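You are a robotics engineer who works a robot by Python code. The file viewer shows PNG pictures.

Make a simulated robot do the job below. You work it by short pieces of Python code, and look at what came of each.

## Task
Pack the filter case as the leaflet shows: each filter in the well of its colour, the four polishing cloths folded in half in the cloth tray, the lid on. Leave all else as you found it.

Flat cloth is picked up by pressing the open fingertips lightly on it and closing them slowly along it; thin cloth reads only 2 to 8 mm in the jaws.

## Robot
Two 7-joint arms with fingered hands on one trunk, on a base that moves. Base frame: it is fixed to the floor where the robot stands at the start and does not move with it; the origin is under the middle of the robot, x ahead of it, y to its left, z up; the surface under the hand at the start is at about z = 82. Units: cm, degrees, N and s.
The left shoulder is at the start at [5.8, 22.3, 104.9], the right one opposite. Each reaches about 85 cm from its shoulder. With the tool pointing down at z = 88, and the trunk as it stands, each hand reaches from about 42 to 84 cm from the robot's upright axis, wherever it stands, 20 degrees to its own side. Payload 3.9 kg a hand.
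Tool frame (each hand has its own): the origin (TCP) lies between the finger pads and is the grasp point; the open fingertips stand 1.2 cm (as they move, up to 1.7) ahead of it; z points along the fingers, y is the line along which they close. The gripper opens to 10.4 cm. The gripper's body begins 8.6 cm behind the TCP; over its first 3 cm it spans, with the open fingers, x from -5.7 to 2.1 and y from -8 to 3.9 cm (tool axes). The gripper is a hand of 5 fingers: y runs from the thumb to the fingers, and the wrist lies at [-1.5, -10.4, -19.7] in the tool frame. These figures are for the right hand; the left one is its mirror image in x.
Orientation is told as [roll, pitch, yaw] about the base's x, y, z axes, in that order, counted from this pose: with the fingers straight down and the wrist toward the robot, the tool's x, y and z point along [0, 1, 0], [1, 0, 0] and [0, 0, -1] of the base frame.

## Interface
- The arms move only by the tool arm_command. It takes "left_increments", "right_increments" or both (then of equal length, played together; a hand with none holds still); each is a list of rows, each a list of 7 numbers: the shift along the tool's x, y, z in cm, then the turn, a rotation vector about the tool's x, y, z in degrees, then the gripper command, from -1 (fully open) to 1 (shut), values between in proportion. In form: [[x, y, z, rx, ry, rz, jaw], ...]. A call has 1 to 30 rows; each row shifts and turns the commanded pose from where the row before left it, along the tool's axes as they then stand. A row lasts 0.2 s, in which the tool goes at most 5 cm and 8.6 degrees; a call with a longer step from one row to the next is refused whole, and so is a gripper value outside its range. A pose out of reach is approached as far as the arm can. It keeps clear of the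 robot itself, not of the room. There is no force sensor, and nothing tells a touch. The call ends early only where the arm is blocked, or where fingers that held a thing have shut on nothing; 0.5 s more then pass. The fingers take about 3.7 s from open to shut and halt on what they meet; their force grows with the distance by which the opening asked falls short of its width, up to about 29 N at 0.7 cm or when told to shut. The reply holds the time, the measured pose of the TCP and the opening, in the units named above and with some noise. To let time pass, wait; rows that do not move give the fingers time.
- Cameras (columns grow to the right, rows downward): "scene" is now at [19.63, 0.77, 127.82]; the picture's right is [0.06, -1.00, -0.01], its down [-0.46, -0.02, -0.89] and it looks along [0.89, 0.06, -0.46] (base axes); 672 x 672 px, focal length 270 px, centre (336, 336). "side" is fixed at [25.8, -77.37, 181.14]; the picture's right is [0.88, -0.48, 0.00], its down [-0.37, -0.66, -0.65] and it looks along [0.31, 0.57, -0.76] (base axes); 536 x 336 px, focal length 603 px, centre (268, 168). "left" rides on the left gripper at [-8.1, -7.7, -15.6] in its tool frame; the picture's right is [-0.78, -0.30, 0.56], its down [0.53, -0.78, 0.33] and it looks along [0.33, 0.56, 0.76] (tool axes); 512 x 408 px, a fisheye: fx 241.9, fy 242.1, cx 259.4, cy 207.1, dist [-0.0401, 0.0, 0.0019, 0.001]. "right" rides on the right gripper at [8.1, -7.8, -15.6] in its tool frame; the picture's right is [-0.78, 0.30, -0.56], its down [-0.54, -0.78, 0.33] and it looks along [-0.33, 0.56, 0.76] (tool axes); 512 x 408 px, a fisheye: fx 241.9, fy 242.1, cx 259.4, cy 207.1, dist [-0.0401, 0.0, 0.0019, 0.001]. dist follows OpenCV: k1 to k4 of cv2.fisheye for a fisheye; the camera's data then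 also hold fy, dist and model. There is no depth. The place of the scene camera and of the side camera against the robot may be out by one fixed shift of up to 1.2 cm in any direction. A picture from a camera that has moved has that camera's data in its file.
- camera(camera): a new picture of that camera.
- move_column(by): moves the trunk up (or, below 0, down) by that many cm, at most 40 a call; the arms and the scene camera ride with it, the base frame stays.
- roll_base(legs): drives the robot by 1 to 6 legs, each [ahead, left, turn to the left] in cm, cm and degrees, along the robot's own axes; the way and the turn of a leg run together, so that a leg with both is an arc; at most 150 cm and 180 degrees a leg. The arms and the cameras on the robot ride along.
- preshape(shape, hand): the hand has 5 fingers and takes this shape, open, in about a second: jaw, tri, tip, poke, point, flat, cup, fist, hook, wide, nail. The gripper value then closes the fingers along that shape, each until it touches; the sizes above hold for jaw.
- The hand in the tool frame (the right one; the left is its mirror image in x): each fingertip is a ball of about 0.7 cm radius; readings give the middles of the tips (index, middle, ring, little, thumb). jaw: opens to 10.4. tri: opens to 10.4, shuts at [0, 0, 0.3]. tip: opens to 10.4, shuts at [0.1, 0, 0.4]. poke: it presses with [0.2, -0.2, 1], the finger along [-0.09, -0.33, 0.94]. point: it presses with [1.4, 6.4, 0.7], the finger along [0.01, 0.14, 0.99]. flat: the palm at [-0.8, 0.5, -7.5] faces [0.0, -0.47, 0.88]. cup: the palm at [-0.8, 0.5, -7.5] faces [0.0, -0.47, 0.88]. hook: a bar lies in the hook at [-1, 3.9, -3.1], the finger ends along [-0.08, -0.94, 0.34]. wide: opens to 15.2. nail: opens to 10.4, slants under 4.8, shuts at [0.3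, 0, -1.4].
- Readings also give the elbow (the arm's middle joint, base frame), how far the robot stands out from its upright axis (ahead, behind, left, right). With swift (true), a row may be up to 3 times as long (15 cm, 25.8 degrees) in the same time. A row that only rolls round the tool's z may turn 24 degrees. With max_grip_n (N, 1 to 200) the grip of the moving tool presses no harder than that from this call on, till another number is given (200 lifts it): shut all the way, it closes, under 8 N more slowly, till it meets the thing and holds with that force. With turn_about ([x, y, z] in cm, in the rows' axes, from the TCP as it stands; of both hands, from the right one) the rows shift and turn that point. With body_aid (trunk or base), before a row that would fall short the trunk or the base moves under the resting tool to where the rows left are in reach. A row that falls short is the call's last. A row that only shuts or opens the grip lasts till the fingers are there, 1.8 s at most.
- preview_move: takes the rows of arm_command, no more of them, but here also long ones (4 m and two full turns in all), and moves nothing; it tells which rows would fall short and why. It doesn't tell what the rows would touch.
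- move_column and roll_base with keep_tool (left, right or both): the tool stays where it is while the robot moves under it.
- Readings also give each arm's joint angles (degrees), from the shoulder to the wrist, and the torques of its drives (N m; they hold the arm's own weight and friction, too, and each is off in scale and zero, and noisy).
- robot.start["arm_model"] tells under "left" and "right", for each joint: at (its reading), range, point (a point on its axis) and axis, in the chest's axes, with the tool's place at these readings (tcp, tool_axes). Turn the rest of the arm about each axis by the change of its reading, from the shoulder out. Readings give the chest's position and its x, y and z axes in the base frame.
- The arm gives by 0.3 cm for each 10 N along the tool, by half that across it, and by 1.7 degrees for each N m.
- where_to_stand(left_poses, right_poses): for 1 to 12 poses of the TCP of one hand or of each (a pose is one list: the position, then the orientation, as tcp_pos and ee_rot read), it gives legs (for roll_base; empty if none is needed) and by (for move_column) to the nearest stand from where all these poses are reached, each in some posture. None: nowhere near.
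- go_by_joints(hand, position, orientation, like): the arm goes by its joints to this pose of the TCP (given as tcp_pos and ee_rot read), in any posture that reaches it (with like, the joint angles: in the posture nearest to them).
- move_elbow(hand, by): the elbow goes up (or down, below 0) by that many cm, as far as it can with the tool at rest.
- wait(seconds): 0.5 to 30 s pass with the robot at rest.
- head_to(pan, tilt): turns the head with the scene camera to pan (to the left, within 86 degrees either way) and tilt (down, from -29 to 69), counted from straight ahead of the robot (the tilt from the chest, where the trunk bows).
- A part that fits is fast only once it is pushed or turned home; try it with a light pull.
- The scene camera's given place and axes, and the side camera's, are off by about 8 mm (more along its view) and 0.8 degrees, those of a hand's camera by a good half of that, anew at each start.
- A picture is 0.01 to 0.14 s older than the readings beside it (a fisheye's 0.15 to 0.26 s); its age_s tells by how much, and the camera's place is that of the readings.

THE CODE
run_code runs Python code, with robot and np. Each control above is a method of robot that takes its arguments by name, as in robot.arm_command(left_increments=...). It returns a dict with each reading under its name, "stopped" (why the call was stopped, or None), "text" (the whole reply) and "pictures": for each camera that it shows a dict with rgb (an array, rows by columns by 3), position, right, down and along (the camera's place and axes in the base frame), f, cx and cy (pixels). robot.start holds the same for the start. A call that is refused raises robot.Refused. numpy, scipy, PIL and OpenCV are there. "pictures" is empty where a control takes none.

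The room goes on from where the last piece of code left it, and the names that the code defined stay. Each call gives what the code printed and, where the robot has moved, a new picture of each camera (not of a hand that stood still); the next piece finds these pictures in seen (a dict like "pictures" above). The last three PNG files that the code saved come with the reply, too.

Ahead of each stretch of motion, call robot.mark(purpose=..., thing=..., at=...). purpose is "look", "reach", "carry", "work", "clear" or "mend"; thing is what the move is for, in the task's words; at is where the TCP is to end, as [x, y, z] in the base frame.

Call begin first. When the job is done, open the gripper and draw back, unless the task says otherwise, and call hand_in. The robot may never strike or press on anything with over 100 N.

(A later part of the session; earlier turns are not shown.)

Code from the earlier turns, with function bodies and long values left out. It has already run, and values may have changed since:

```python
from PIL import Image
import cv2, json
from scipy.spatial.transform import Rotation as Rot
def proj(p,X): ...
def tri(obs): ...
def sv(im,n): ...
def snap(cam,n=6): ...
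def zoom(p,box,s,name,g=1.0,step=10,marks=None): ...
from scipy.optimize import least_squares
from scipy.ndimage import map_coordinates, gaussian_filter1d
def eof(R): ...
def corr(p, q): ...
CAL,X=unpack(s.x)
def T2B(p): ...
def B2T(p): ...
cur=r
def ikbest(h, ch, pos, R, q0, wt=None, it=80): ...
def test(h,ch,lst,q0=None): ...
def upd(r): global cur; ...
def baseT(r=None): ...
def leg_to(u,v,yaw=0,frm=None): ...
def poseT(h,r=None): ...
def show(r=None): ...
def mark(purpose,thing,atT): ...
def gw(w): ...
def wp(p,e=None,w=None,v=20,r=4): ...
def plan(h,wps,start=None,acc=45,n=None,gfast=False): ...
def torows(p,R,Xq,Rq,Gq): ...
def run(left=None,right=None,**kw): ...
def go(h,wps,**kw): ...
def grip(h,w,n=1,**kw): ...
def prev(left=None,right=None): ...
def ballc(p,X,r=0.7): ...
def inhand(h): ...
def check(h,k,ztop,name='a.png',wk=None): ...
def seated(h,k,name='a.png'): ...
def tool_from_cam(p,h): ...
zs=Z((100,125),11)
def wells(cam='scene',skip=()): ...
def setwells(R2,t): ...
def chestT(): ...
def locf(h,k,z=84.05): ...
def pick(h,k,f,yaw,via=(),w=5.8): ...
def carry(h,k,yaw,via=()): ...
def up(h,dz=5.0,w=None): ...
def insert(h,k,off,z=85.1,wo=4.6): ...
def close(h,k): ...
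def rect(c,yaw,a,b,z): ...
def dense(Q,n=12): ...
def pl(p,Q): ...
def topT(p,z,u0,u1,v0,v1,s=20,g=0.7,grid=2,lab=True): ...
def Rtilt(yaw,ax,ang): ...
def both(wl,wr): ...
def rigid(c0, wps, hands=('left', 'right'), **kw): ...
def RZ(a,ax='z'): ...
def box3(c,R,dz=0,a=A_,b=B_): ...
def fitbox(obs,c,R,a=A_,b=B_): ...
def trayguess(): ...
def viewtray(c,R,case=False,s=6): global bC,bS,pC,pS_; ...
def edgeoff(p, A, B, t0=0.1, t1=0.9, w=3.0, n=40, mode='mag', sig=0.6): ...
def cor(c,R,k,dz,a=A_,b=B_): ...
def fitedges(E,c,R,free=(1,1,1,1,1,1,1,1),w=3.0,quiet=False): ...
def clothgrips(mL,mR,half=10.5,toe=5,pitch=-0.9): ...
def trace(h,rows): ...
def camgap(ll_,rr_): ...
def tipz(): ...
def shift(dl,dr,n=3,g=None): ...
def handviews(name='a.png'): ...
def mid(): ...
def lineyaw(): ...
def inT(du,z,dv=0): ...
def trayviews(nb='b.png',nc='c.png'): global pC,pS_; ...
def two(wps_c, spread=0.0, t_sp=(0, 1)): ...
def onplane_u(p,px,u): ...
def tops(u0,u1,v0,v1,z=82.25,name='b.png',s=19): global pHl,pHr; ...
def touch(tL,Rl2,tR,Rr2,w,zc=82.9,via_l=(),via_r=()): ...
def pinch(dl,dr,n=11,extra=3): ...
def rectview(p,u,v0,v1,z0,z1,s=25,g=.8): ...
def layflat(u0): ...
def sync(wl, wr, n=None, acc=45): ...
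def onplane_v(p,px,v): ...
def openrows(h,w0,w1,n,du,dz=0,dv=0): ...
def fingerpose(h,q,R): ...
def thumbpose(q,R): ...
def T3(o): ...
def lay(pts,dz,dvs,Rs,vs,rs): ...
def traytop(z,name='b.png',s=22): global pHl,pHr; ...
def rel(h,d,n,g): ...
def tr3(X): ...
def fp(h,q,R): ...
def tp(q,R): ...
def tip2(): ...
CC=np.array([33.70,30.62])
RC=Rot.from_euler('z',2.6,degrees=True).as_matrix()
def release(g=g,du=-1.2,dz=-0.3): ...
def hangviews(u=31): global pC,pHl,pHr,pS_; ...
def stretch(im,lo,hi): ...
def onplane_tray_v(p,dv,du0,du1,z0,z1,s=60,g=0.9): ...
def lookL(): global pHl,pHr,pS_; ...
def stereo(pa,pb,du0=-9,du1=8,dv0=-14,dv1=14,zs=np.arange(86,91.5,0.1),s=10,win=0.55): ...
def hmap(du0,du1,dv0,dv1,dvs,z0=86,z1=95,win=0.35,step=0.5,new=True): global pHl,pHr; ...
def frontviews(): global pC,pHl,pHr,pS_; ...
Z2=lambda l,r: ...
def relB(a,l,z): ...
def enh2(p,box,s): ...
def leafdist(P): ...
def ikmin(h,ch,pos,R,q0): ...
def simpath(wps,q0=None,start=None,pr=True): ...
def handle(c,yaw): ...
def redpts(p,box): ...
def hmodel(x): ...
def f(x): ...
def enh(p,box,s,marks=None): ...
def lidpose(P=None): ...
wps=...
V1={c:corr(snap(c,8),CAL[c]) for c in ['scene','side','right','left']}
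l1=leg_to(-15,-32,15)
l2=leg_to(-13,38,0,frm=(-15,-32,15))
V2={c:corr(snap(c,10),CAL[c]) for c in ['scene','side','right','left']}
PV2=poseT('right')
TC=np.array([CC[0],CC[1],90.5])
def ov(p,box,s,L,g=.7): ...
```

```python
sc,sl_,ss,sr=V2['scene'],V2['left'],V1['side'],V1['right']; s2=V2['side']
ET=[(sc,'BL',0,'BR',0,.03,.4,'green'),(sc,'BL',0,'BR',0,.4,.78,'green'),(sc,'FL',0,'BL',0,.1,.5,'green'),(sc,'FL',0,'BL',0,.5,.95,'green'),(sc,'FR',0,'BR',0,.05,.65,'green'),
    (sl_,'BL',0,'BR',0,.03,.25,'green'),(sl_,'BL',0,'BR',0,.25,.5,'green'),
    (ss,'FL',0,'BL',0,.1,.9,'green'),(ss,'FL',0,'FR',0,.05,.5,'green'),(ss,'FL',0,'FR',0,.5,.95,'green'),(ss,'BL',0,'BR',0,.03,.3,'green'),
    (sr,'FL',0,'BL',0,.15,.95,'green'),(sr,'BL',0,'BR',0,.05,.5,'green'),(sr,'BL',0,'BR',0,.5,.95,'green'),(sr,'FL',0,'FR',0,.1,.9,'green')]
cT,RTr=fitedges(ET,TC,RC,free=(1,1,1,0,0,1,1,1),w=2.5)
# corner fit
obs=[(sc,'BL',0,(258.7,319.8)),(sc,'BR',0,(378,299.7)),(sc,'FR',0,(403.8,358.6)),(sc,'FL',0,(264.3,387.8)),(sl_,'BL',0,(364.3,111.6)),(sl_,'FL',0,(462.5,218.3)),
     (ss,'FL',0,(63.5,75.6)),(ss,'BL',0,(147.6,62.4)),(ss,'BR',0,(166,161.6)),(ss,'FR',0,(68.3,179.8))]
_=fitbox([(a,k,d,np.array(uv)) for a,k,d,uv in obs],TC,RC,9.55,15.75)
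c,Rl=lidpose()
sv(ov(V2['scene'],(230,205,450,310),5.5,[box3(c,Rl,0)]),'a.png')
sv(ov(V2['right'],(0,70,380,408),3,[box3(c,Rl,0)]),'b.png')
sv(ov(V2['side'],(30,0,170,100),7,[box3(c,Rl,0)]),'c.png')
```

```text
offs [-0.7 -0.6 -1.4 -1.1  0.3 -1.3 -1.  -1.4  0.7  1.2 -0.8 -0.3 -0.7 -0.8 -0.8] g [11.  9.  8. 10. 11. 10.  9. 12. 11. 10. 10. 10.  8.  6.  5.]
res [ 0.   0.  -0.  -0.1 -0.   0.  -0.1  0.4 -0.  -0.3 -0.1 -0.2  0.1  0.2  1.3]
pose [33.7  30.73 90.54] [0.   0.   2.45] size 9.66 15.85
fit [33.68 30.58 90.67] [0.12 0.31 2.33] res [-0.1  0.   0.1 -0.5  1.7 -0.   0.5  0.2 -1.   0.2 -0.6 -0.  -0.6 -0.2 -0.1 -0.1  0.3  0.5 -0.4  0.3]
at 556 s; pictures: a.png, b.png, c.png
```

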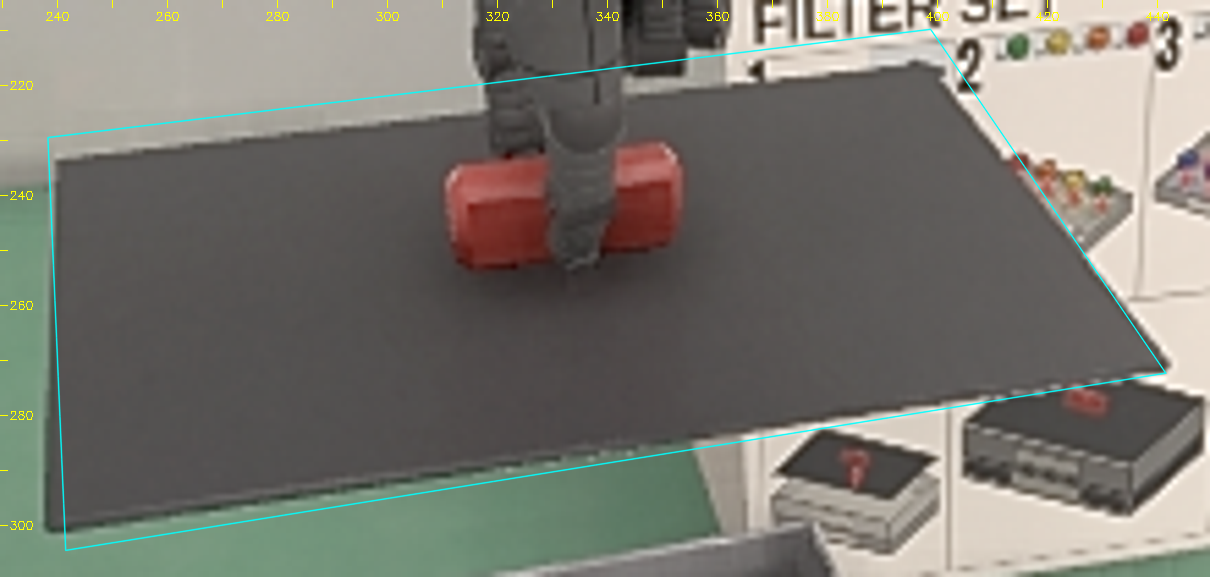

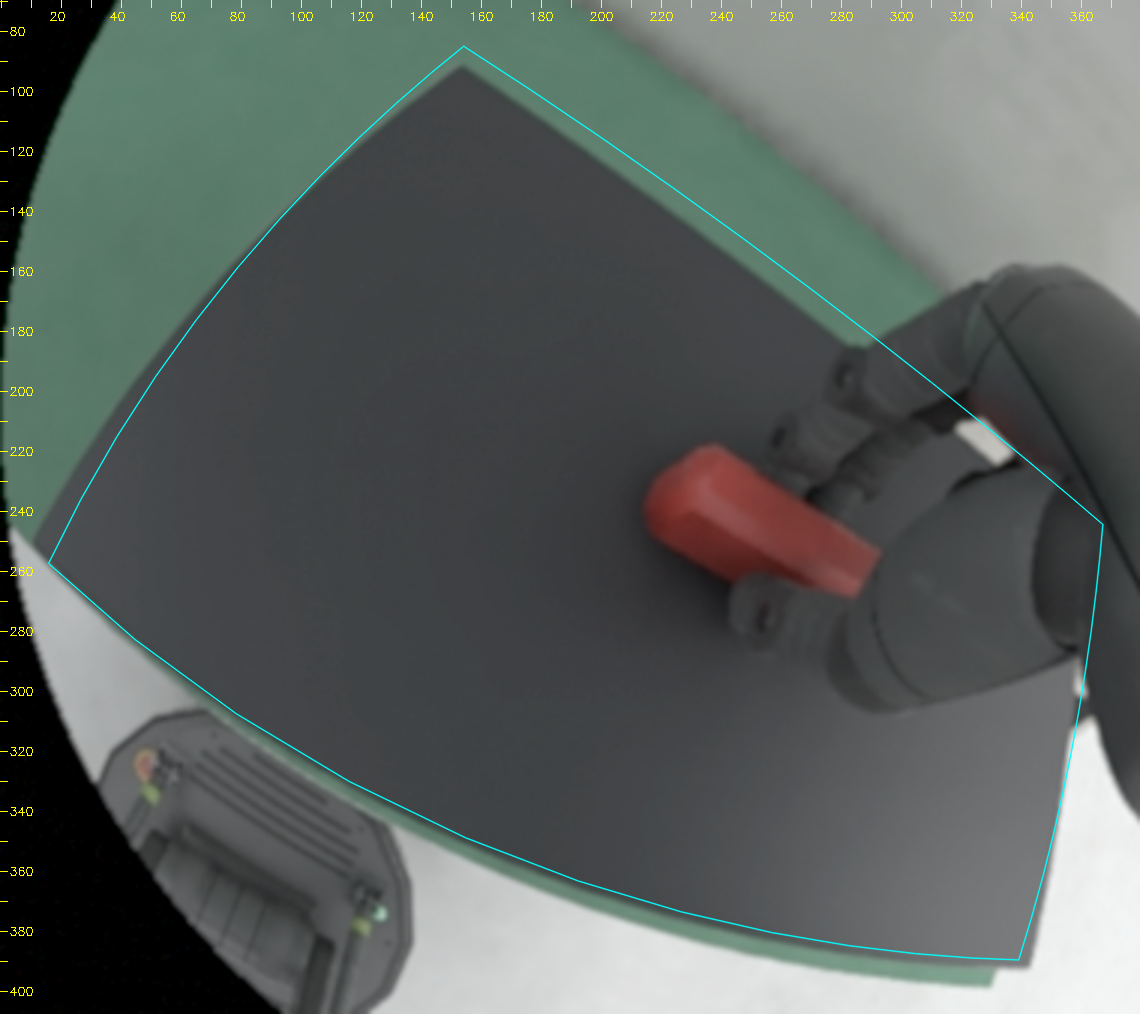

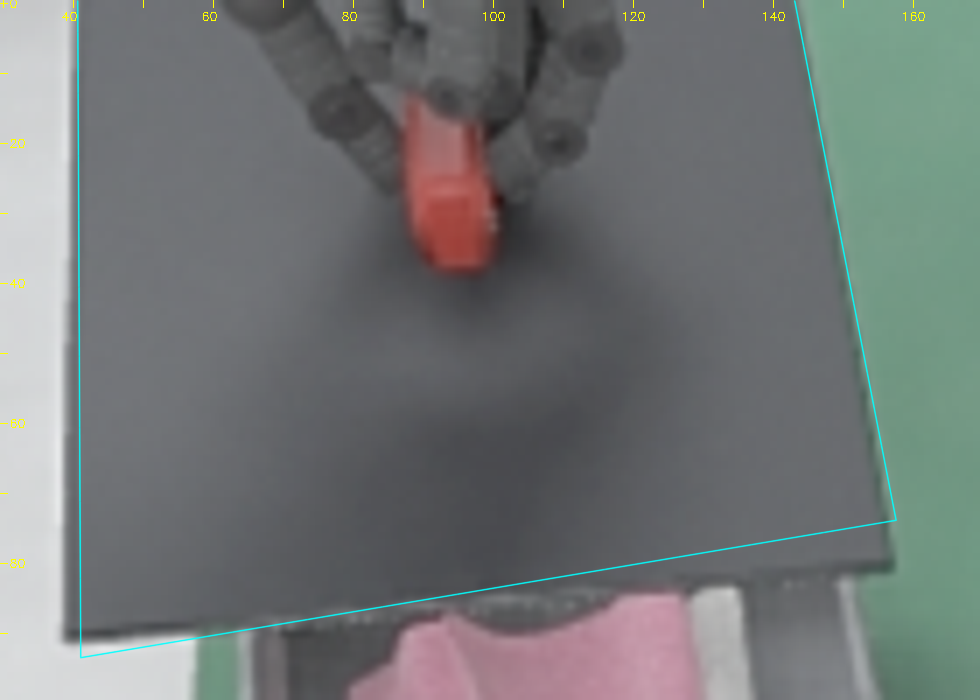

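```python
TH_L=0.35
def silh(p,c,R,a,b,th,n=14):
    cam=R.T@(B2T(p['position'])-c); out=[]
    for nm,(k1,k2),vis in [('F',('FL','FR'),cam[0]<-a),('B',('BL','BR'),cam[0]>a),('L',('FL','BL'),cam[1]>b),('R',('FR','BR'),cam[1]<-b)]:
        m=n if nm in 'FB' else int(n*.65)
        for t in (np.arange(m)+.5)/m: out.append((nm,k1,k2,-th if vis else 0,t,.45/m))
    return out
def meas(p,c,R,a,b,th,w,skip=None):
    M=[]
    for nm,k1,k2,dz,t,dt in silh(p,c,R,a,b,th):
        if skip and skip(nm,t): continue
        A=cor(c,R,k1,dz,a,b);B=cor(c,R,k2,dz,a,b); q=proj(p,T2B(A+(B-A)*t)); H,W=p['rgb'].shape[:2]
        if not(8<q[0]<W-8 and 8<q[1]<H-8): continue
        if p.get('model')=='fisheye' and np.hypot(q[0]-p['cx'],q[1]-p['cy'])<252 or p.get('model')!='fisheye':
            off,g,_,qq,nr=edgeoff(p,A,B,t-dt,t+dt,w=w,n=8)
            if g>7 and abs(off)<w-.15: M.append((p,nm,k1,k2,dz,t,qq,nr,off,g))
    return M
def fitlid(cams,c,R,a=9.5,b=15.67,ws=(6,3,2),size=True,pr_=True):
    for w in ws:
        M=sum([meas(p,c,R,a,b,TH_L,w*sc_,sk) for p,sc_,sk in cams],[])
        def f(x):
            Rx=Rot.from_rotvec(x[3:6],degrees=True).as_matrix()@R; o=[]
            for p,nm,k1,k2,dz,t,qq,nr,off,g in M:
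                A=cor(c+x[:3],Rx,k1,dz,a+x[6],b+x[7]);B=cor(c+x[:3],Rx,k2,dz,a+x[6],b+x[7])
                o.append((proj(p,T2B(A+(B-A)*t))-qq)@nr/(0.8 if p.get('model')=='fisheye' else 0.4))
            return np.r_[o,x[:6]*.02,x[6:]*(2 if size else 1e3)]
        s=least_squares(f,np.zeros(8),loss='cauchy'); x=s.x
        c=c+x[:3]; R=Rot.from_rotvec(x[3:6],degrees=True).as_matrix()@R; a+=x[6]; b+=x[7]
    if pr_:
        print('lid',c.round(2),Rot.from_matrix(R).as_euler('xyz',degrees=True).round(2),'size',round(a,2),round(b,2))
        for i,(p,_,_) in enumerate(cams):
            print(' cam',i,{nm:(len(v),np.round(np.median(v),1)) for nm in 'FBLR' for v in [[r_ for m,r_ in zip(M,s.fun) if m[0] is p and m[1]==nm]] if v})
    return c,R
skR=lambda nm,t:(nm=='B' and t>.5) or (nm=='R' and t>.45)
obs=[(V2['scene'],'BL',0,(239.6,233.6)),(V2['scene'],'FL',-.35,(237.7,301.2)),(V2['scene'],'FR',-.2,(442,271)),(V2['right'],'BL',0,(153.7,91.3)),(V2['right'],'FR',0,(342.7,392)),(V2['side'],'FR',-.35,(39.3,91)),(V2['side'],'BR',-.35,(157.3,81))]
c,Rl=fitbox([(a,k,d,np.array(uv)) for a,k,d,uv in obs],c,Rl,9.5,15.67)
cL,RLd=fitlid([(V2['scene'],1,None),(V2['side'],1,None),(V2['right'],1.5,skR)],c,Rl,ws=(3,2))
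_=fitlid([(V2['right'],1.5,skR)],cL,RLd,ws=(3,2),size=False)
_=fitlid([(V2['scene'],1,None),(V2['side'],1,None)],cL,RLd,ws=(3,2))
print(PV2[0],eof(PV2[1]))
us,vs,Z,Cc=stereo(V2['left'],V2['scene'],du0=-9,du1=8,dv0=-4,dv1=14,win=.7)
print(np.percentile(Z[Cc>.6],[50,90,98]) if (Cc>.6).any() else None,(Cc>.6).mean())
print(tri([(V2['left'],447,166),(V2['scene'],280.5,364),(V1['side'],93.5,87.5)]))
X,_=tri([(V2['left'],447,166),(V2['scene'],280.5,364),(V1['side'],93.5,87.5)]); print(B2T(X))
```

```text
fit [ 35.3   29.21 114.09] [0.15 5.03 1.13] res [ 0.5  0.   0.9 -0.3 -0.4 -0.3 -0.3 -0.2 -0.3 -0.2 -0.4 -0.2 -0.3  0. ]
lid [ 35.24  29.2  114.07] [0.39 4.93 1.42] size 9.59 15.72
 cam 0 {'F': (14, np.float64(0.0)), 'B': (13, np.float64(-0.0)), 'L': (9, np.float64(0.5)), 'R': (9, np.float64(0.2))}
 cam 1 {'F': (10, np.float64(0.8)), 'B': (9, np.float64(-0.0)), 'R': (7, np.float64(0.0))}
 cam 2 {'F': (14, np.float64(-0.4)), 'B': (7, np.float64(0.0)), 'L': (9, np.float64(-0.4)), 'R': (4, np.float64(-0.9))}
lid [ 35.15  29.09 114.24] [0.76 5.2  1.38] size 9.5 15.67
 cam 0 {'F': (14, np.float64(0.0)), 'B': (7, np.float64(0.1)), 'L': (9, np.float64(0.0)), 'R': (4, np.float64(0.1))}
lid [ 35.27  29.23 114.04] [0.31 4.82 1.29] size 9.58 15.74
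 cam 0 {'F': (14, np.float64(0.0)), 'B': (13, np.float64(0.0)), 'L': (9, np.float64(-0.0)), 'R': (9, np.float64(0.2))}
 cam 1 {'F': (10, np.float64(0.0)), 'B': (9, np.float64(-0.0)), 'R': (7, np.float64(-0.2))}
[ 35.40742106  29.06993178 115.91      ] [ 0.        -0.3        1.9994832]
[88.1 89.2 90.5] 0.3265686274509804
(array([41.05222181, 31.79954248, 88.90525208]), [array([-0. , -0.4]), array([-0.2,  0.1]), array([-0.1,  0.1])])
[29.813302   42.51661841 88.90525208]
at 556 s; pictures: none, as the robot has not moved
```

```python
TC=np.array([33.70,30.68,90.52]); RTr=Rot.from_euler('z',2.42,degrees=True).as_matrix()
LT=PV2[1].T@(cL-PV2[0]); LR=PV2[1].T@RLd
def tcp_for(c,R): Rt=R@LR.T; return c-Rt@LT,Rt
p_,R_=tcp_for(TC+[0,0,2.0],RTr); print(p_,eof(R_))
mark('carry','lid',p_)
r=run(right=plan('right',[wp(p_+[0,0,6],R_,v=16,r=4),wp(p_,R_,v=8)],acc=30)); show(); print(np.round(cur['right_fingertips'],2))
V3={c:corr(snap(c,10),CAL[c]) for c in ['scene','side','right','left']}; PV3=poseT('right')
c,Rl=lidpose()
cR,RR_=fitlid([(V3['right'],1.5,skR)],c,Rl,ws=(5,3,2),size=False)
sv(ov(V3['scene'],(245,280,420,410),7,[box3(TC,RTr,0),box3(cR,RR_,0)]),'a.png')
sv(ov(V3['left'],(350,30,512,245),5,[box3(TC,RTr,0),box3(cR,RR_,0)]),'b.png')
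sv(ov(V3['side'],(50,45,185,215),6,[box3(TC,RTr,0),box3(cR,RR_,0)]),'c.png')
```

```text
[33.710783   30.55835244 94.36688847] [-0.43677283 -5.22216611  3.03281522]
t 558.2 base [-11.02  38.35  -1.2 ] chest z 125.22
  left [ 28.38  63.27 100.93] [ 0.   0.  -1.3] w 3.76 tip q [77.5, 72.6, -86.3, 134.5, 47.2, -70.8, 68.8] elb [  2.  91. 123.]
  right [33.67 30.59 94.38] [-0.5 -5.1  2.8] w 1.07 tri q [70.9, 33.6, -91.9, 117.0, 27.8, -81.2, 85.1] elb [ 16.  -1. 116.]
[[ 0.89  1.38  0.54]
 [-0.78  1.32  0.42]
 [-2.68 -0.39 -6.57]
 [-3.63 -0.58 -6.98]
 [ 0.05 -1.52  0.32]]
lid [33.57 30.64 92.7 ] [-0.15  0.88  2.14] size 9.5 15.67
 cam 0 {'F': (14, np.float64(-0.1)), 'B': (7, np.float64(0.0)), 'L': (9, np.float64(-0.0)), 'R': (4, np.float64(0.0))}
at 558 s; pictures: scene, right, side, a.png, b.png, c.png
```

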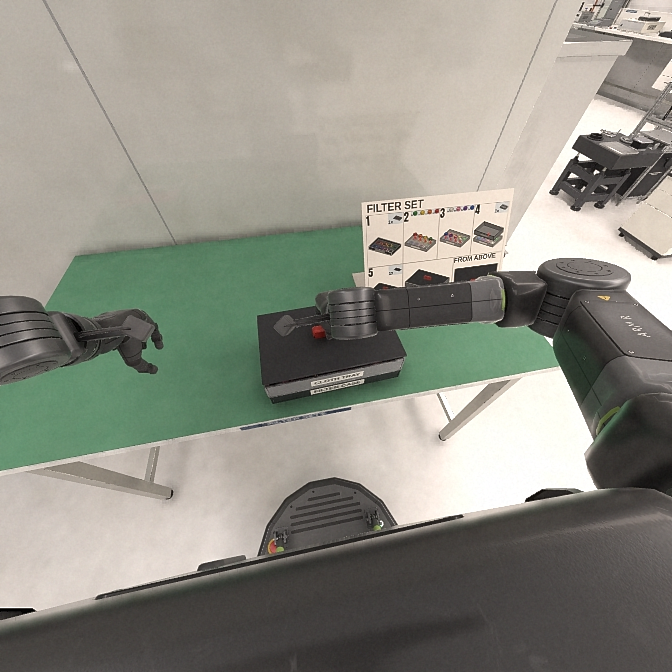

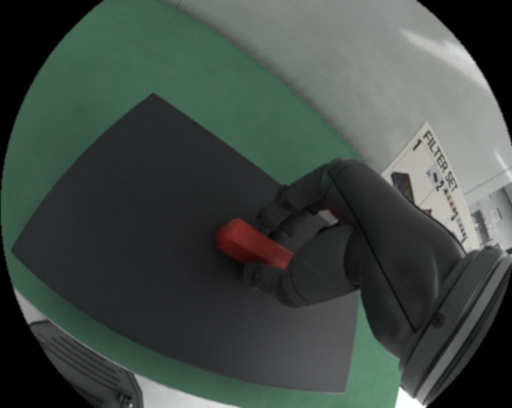

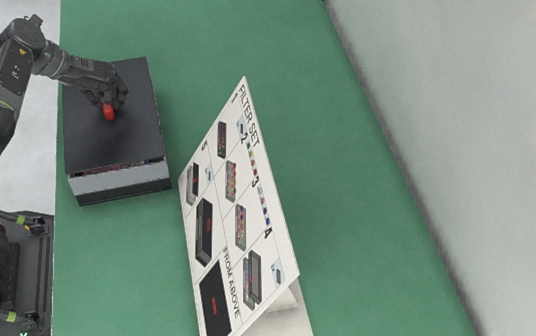

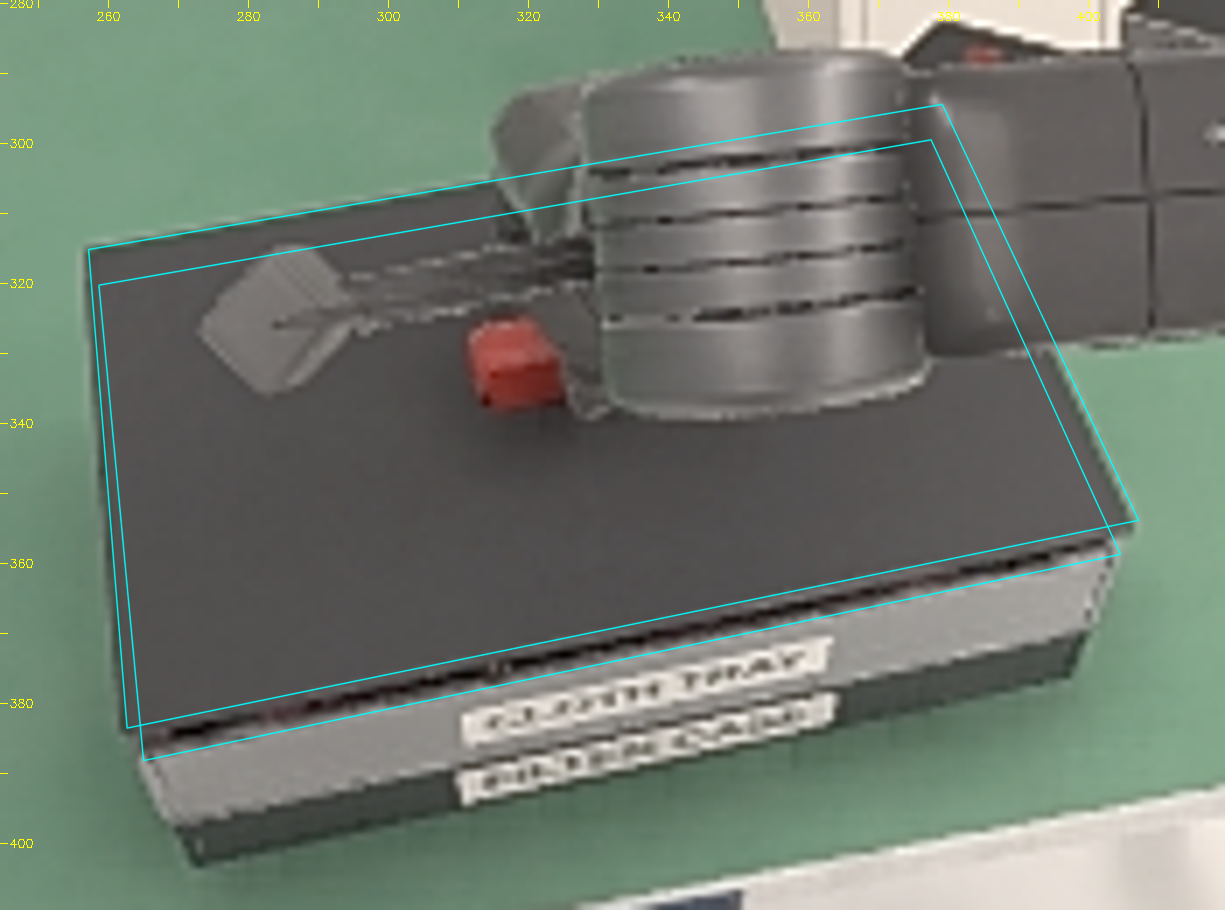

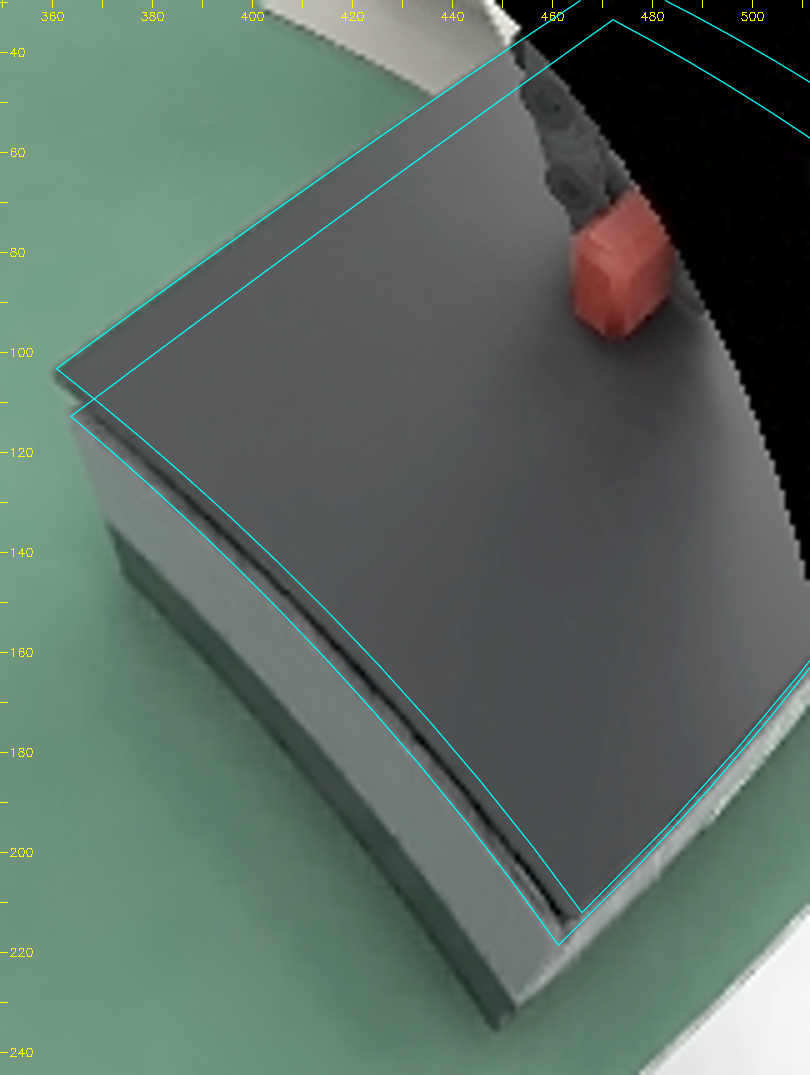

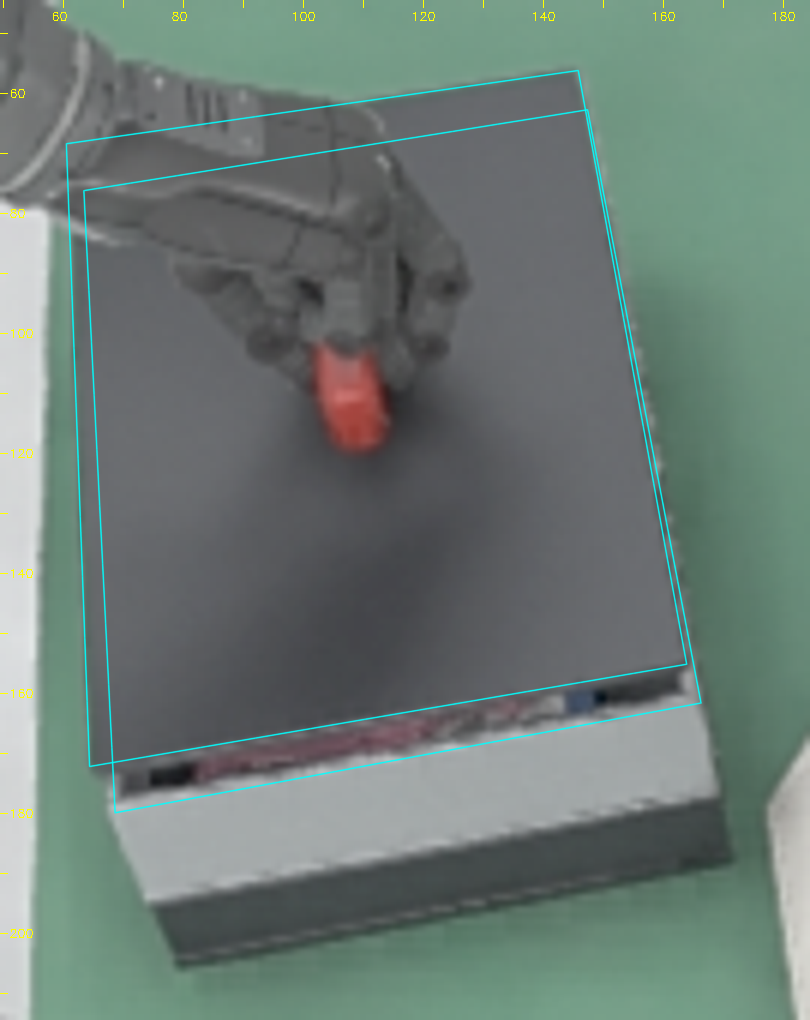

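```python
skSc=lambda nm,t:(nm=='F') or (nm=='B' and t>.42) or (nm=='R' and t>.33)
skSd=lambda nm,t:(nm=='R') or (nm=='F' and t<.2) or (nm=='L' and t<.55) or (nm=='B' and t>.25)
skL=lambda nm,t:(nm in 'LR') or (nm=='B' and t>.5) or (nm=='F' and t>.35)
cA,RA=fitlid([(V3['scene'],1,skSc),(V3['side'],1,skSd),(V3['left'],1,skL),(V3['right'],1.2,skR)],cR,RR_,ws=(2.5,2))
# same-camera offsets (cm, outward +) of the tray rim and of the lid against the aim
def offs(p,c,R,sk,th,a=9.5,b=15.67):
    o={}
    for _,nm,k1,k2,dz,t,qq,nr,off,g in meas(p,c,R,a,b,th,2.5,sk):
        A=cor(c,R,k1,dz,a,b);B=cor(c,R,k2,dz,a,b);X=A+(B-A)*t; d={'F':[-1,0,0],'B':[1,0,0],'L':[0,1,0],'R':[0,-1,0]}[nm]
        s=(proj(p,T2B(X+R@d*.1))-proj(p,T2B(X)))@nr/.1; o.setdefault(nm,[]).append((round(t,2),round(float(off/s),2)))
    return o
for nm,pa,pb,sk in [('scene',V2['scene'],V3['scene'],skSc),('side',V1['side'],V3['side'],skSd),('left',V2['left'],V3['left'],lambda nm,t:nm!='B' or t>.5)]:
    A_o=offs(pa,TC,RTr,sk,0); B_o=offs(pb,np.r_[TC[:2],cA[2]],RTr,sk,0 )
    for k in B_o: print(nm,k,'tray',[x[1] for x in A_o.get(k,[])],'lid',[x[1] for x in B_o[k]])
```

```text
lid [33.58 30.85 92.66] [-0.9   0.21  2.19] size 9.54 15.66
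 cam 0 {'B': (6, np.float64(0.0)), 'L': (9, np.float64(0.7)), 'R': (3, np.float64(0.2))}
 cam 1 {'F': (11, np.float64(-0.2)), 'B': (4, np.float64(0.1)), 'L': (4, np.float64(0.5))}
 cam 2 {'F': (3, np.float64(-0.8)), 'B': (7, np.float64(0.0))}
 cam 3 {'F': (14, np.float64(0.1)), 'B': (7, np.float64(-0.1)), 'L': (9, np.float64(-1.0)), 'R': (4, np.float64(-0.3))}
scene B tray [-0.03, -0.17, -0.3, -0.37, -0.31, -0.38] lid [-0.17, -0.2, -0.2, -0.24, -0.24, -0.27]
scene L tray [0.23, 0.21, 0.22, 0.15, 0.16, 0.09, -0.21, -0.14, -0.19] lid [0.24, 0.23, 0.23, 0.19, 0.2, 0.18, 0.14, 0.14, 0.07]
scene R tray [-0.22, -0.28, -0.33] lid [-0.1, -0.1, -0.1]
side F tray [-0.25, -0.29, -0.27, -0.25, -0.28, -0.24, -0.2, -0.27, -0.19, -0.17, -0.19] lid [0.08, 0.14, 0.23, 0.16, 0.18, 0.26, 0.25, 0.21, 0.25, 0.25, 0.22]
side B tray [-0.43, -0.47, -0.45, -0.46] lid [-0.09, -0.02, -0.02, 0.0]
side L tray [-0.18, -0.18, -0.04, 0.07] lid [-0.07, -0.11, -0.14, -0.15]
left B tray [-0.3, -0.33, 0.18, -0.32, 0.17, 0.17, 0.16] lid [-0.18, -0.18, -0.18, -0.19, -0.17, -0.17, -0.18]
at 558 s; pictures: none, as the robot has not moved
```

```python
cM=np.array([33.58,30.78,92.67]); RM=Rot.from_euler('xyz',[-0.6,0.45,2.17],degrees=True).as_matrix()
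LT=PV3[1].T@(cM-PV3[0]); LR=PV3[1].T@RM
pa,R_=tcp_for(TC+[0,0,1.4],RTr); p_,R_=tcp_for(TC+[0,0,0.3],RTr); print(p_,eof(R_))
mark('carry','lid',p_)
r=run(right=plan('right',[wp(pa,R_,v=2,r=.2),wp(p_,R_,v=1.5)],acc=10)); show(); print(np.round(cur['right_fingertips'],2),cur['right_joint torques'])
V4={c:corr(snap(c,10),CAL[c]) for c in ['scene','side','right','left']}; PV4=poseT('right')
c,Rl=lidpose()
cR,RR_=fitlid([(V4['right'],1.5,skR)],c,Rl,ws=(5,3,2),size=False)
sv(ov(V4['scene'],(245,280,420,410),7,[]),'a.png')
sv(ov(V4['left'],(350,30,512,245),5,[]),'b.png')
sv(ov(V4['side'],(50,45,185,215),6,[]),'c.png')
```

```text
[33.7771489  30.47597543 92.52851545] [ 0.09782893 -5.5562641   2.99161196]
t 559.8 base [-11.02  38.35  -1.2 ] chest z 125.23
  left [ 28.31  63.27 100.97] [ 0.   0.  -1.3] w 3.76 tip q [77.5, 72.6, -86.3, 134.5, 47.2, -70.8, 68.8] elb [  2.  91. 123.]
  right [33.78 30.47 92.96] [ 0.3 -5.9  3.2] w 1.09 tri q [68.9, 34.3, -92.5, 116.2, 24.8, -78.5, 85.5] elb [ 16.  -1. 115.]
[[ 0.89  1.38  0.54]
 [-0.78  1.32  0.42]
 [-2.68 -0.39 -6.57]
 [-3.63 -0.58 -6.98]
 [ 0.05 -1.52  0.32]] [11.42, -1.01, 4.95, 1.36, -0.42, 0.22, -0.07]
lid [33.71 30.51 91.33] [0.26 0.34 2.36] size 9.5 15.67
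 cam 0 {'F': (14, np.float64(-0.0)), 'B': (7, np.float64(0.0)), 'L': (9, np.float64(0.0)), 'R': (4, np.float64(0.0))}
at 560 s; pictures: scene, right, side, a.png, b.png, c.png
```

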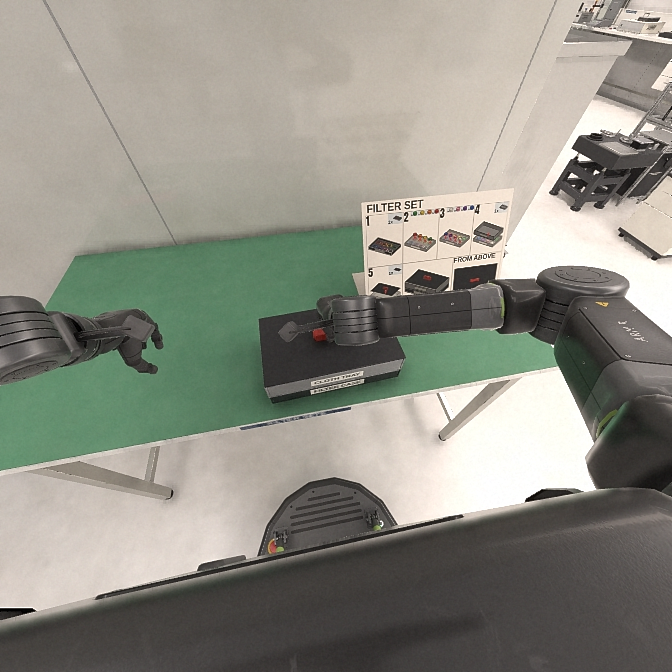

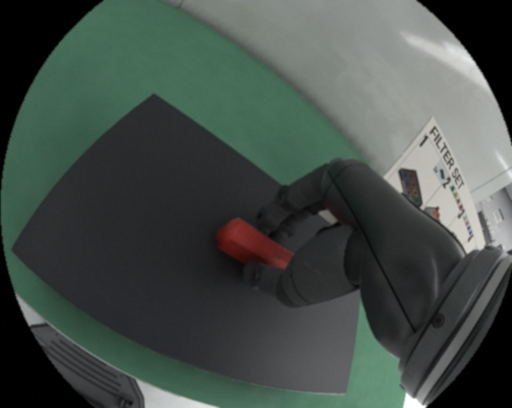

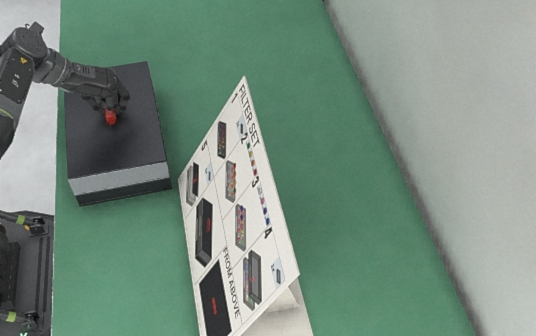

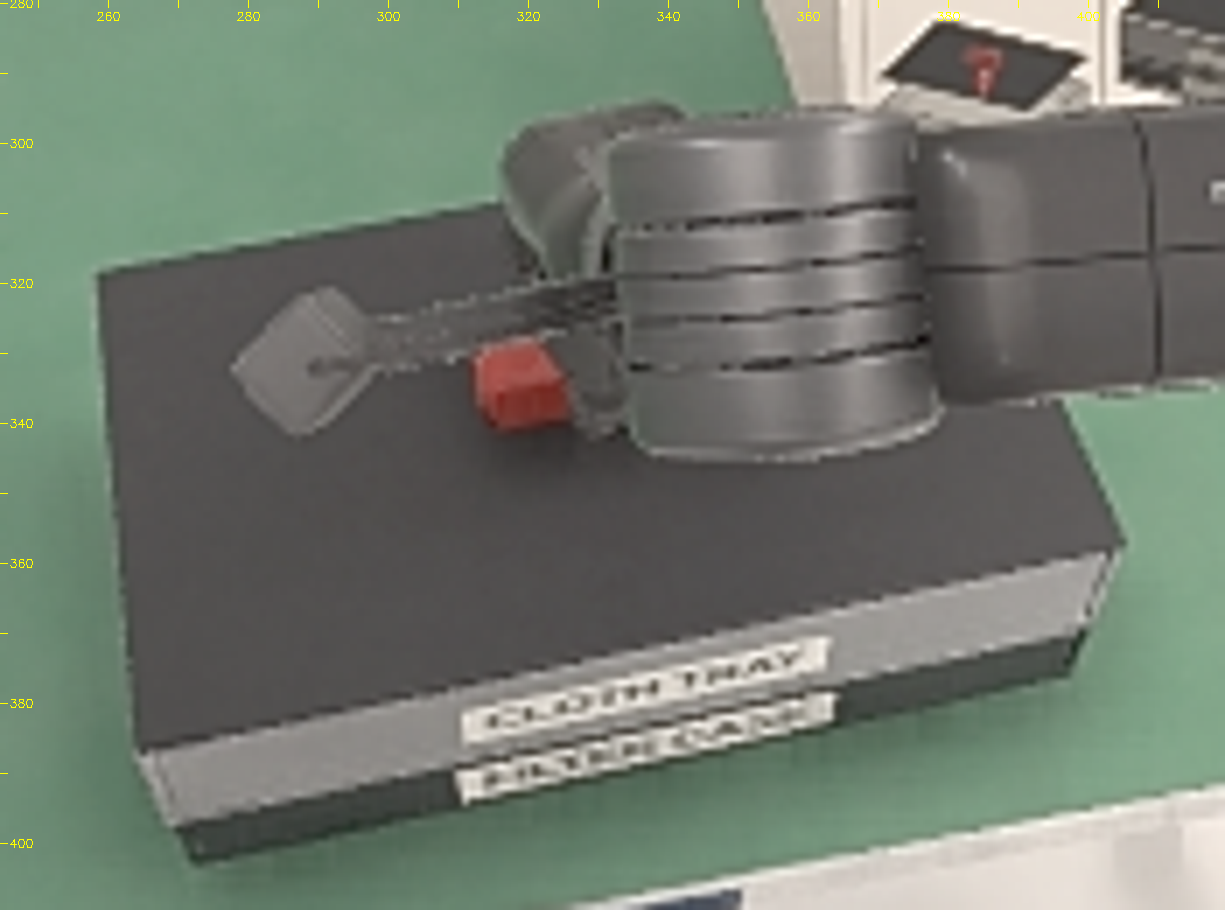

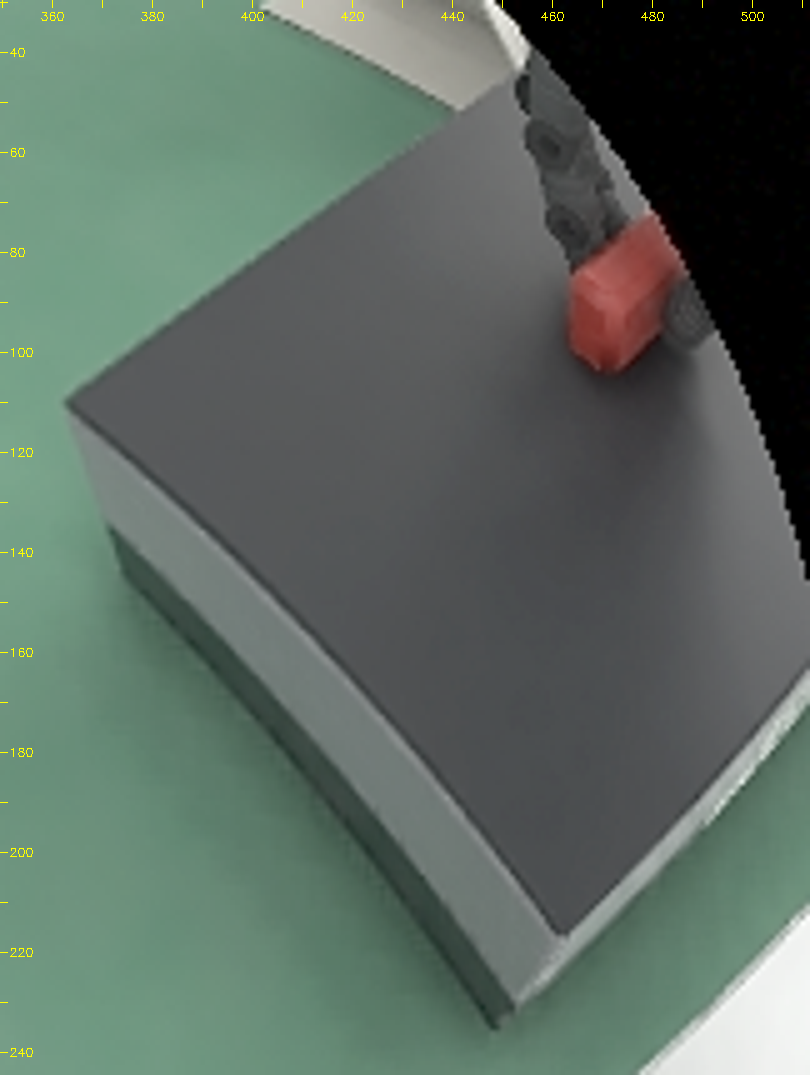

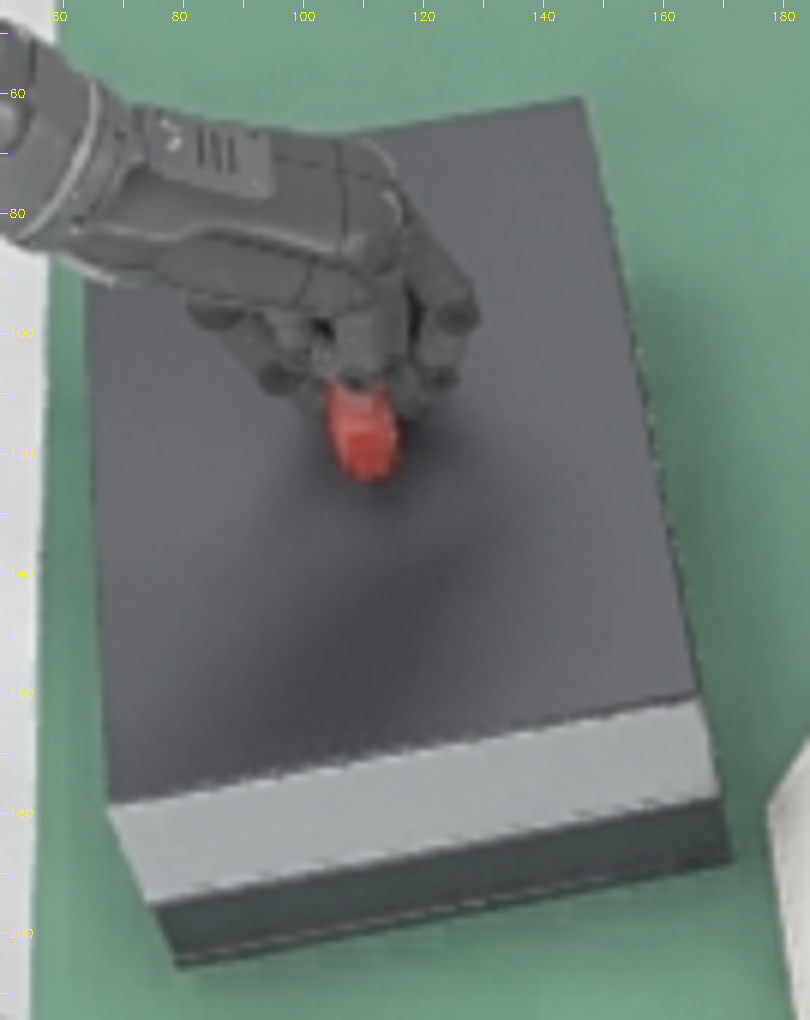

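```python
import matplotlib; matplotlib.use('Agg'); import matplotlib.pyplot as plt
def prof(p,face,t0,t1,zs,ch_=None):
    k1,k2={'L':('FL','BL'),'R':('FR','BR'),'F':('FL','FR')}[face]
    A=cor(TC,RTr,k1,0);B=cor(TC,RTr,k2,0); t=np.linspace(t0,t1,80)[:,None]; X=A+(B-A)*t
    Q=np.repeat(X[None],len(zs),0); Q[...,2]=zs[:,None]; uv=proj(p,T2B(Q))
    return map_coordinates(p['rgb'].astype(np.float32).mean(-1),[uv[...,1],uv[...,0]],order=3).mean(1)
zs=np.arange(88.5,94.5,.03)
def profplot(sets,name):
    fig,ax=plt.subplots(2,3,figsize=(15,9))
    for j,(cam,face) in enumerate([('left','L'),('side','R'),('scene','F')]):
        for i,(t0,t1) in enumerate([(.08,.45),(.6,.93)]):
            for nm,V in sets:
                y=prof(V[cam],face,t0,t1,zs); ax[i,j].plot(zs,y/y[:12].mean(),label=nm)
            ax[i,j].set_title('%s %s %.1f-%.1f'%(cam,face,t0,t1)); ax[i,j].grid(); ax[i,j].set_xticks(np.arange(88.5,94.6,.5)); ax[i,j].tick_params(labelsize=7)
    ax[0,0].legend(); fig.tight_layout(); fig.savefig('/tmp/pp.png',dpi=90); plt.close(fig); sv(np.array(Image.open('/tmp/pp.png').convert('RGB')),name)
try: profplot([('tray',V2),('hover',V3),('now',V4)],'a.png')
except Exception as e: print(e)
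```

```text
Traceback (most recent call last):
  File "code227", line 1, in <module>
    import matplotlib; matplotlib.use('Agg'); import matplotlib.pyplot as plt
    ^^^^^^^^^^^^^^^^^
ModuleNotFoundError: No module named 'matplotlib'
at 560 s; pictures: none, as the robot has not moved
```

```python
def prof(p,face,t0,t1,zs):
    k1,k2={'L':('FL','BL'),'R':('FR','BR'),'F':('FL','FR')}[face]
    A=cor(TC,RTr,k1,0);B=cor(TC,RTr,k2,0); t=np.linspace(t0,t1,80)[:,None]; X=A+(B-A)*t
    Q=np.repeat(X[None],len(zs),0); Q[...,2]=zs[:,None]; uv=proj(p,T2B(Q))
    return map_coordinates(p['rgb'].astype(np.float32).mean(-1),[uv[...,1],uv[...,0]],order=3).mean(1)
zs=np.arange(88.5,94.5,.02)
def profplot(sets,name):
    rowsI=[]; cols=[(0,0,255),(0,160,0),(255,0,0),(0,0,0),(200,0,200)]
    for (t0,t1) in [(.08,.45),(.6,.93)]:
        row=[]
        for cam,face in [('left','L'),('side','R'),('scene','F')]:
            im=np.full((400,540,3),255,np.uint8)
            for z in np.arange(88.5,94.5,.5):
                x=int((z-88.5)*90); im[:,x]=210; cv2.putText(im,'%g'%z,(x+1,395),0,.35,(0,0,0),1)
            for k,(nm,V) in enumerate(sets):
                y=prof(V[cam],face,t0,t1,zs); y=y/y[:15].mean()
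                cv2.polylines(im,[np.stack([(zs-88.5)*90,380-y*230],1).astype(np.int32)],False,cols[k],1,cv2.LINE_AA); cv2.putText(im,nm,(440,20+15*k),0,.45,cols[k],1)
            cv2.putText(im,'%s %s %.1f-%.1f'%(cam,face,t0,t1),(5,15),0,.5,(0,0,0),1); row.append(im)
        rowsI.append(np.hstack(row))
    sv(np.vstack(rowsI),name)
profplot([('tray',V2),('hover',V3),('now',V4)],'a.png')
sv(np.hstack([zoom(V[ 'left'],(355,95,395,140),12,None,g=.7) for V in (V2,V3,V4)]),'b.png')
sv(np.hstack([zoom(V[ 'left'],(440,195,480,240),12,None,g=.7) for V in (V2,V3,V4)]),'c.png')
```

```text
at 560 s; pictures: a.png, b.png, c.png
```

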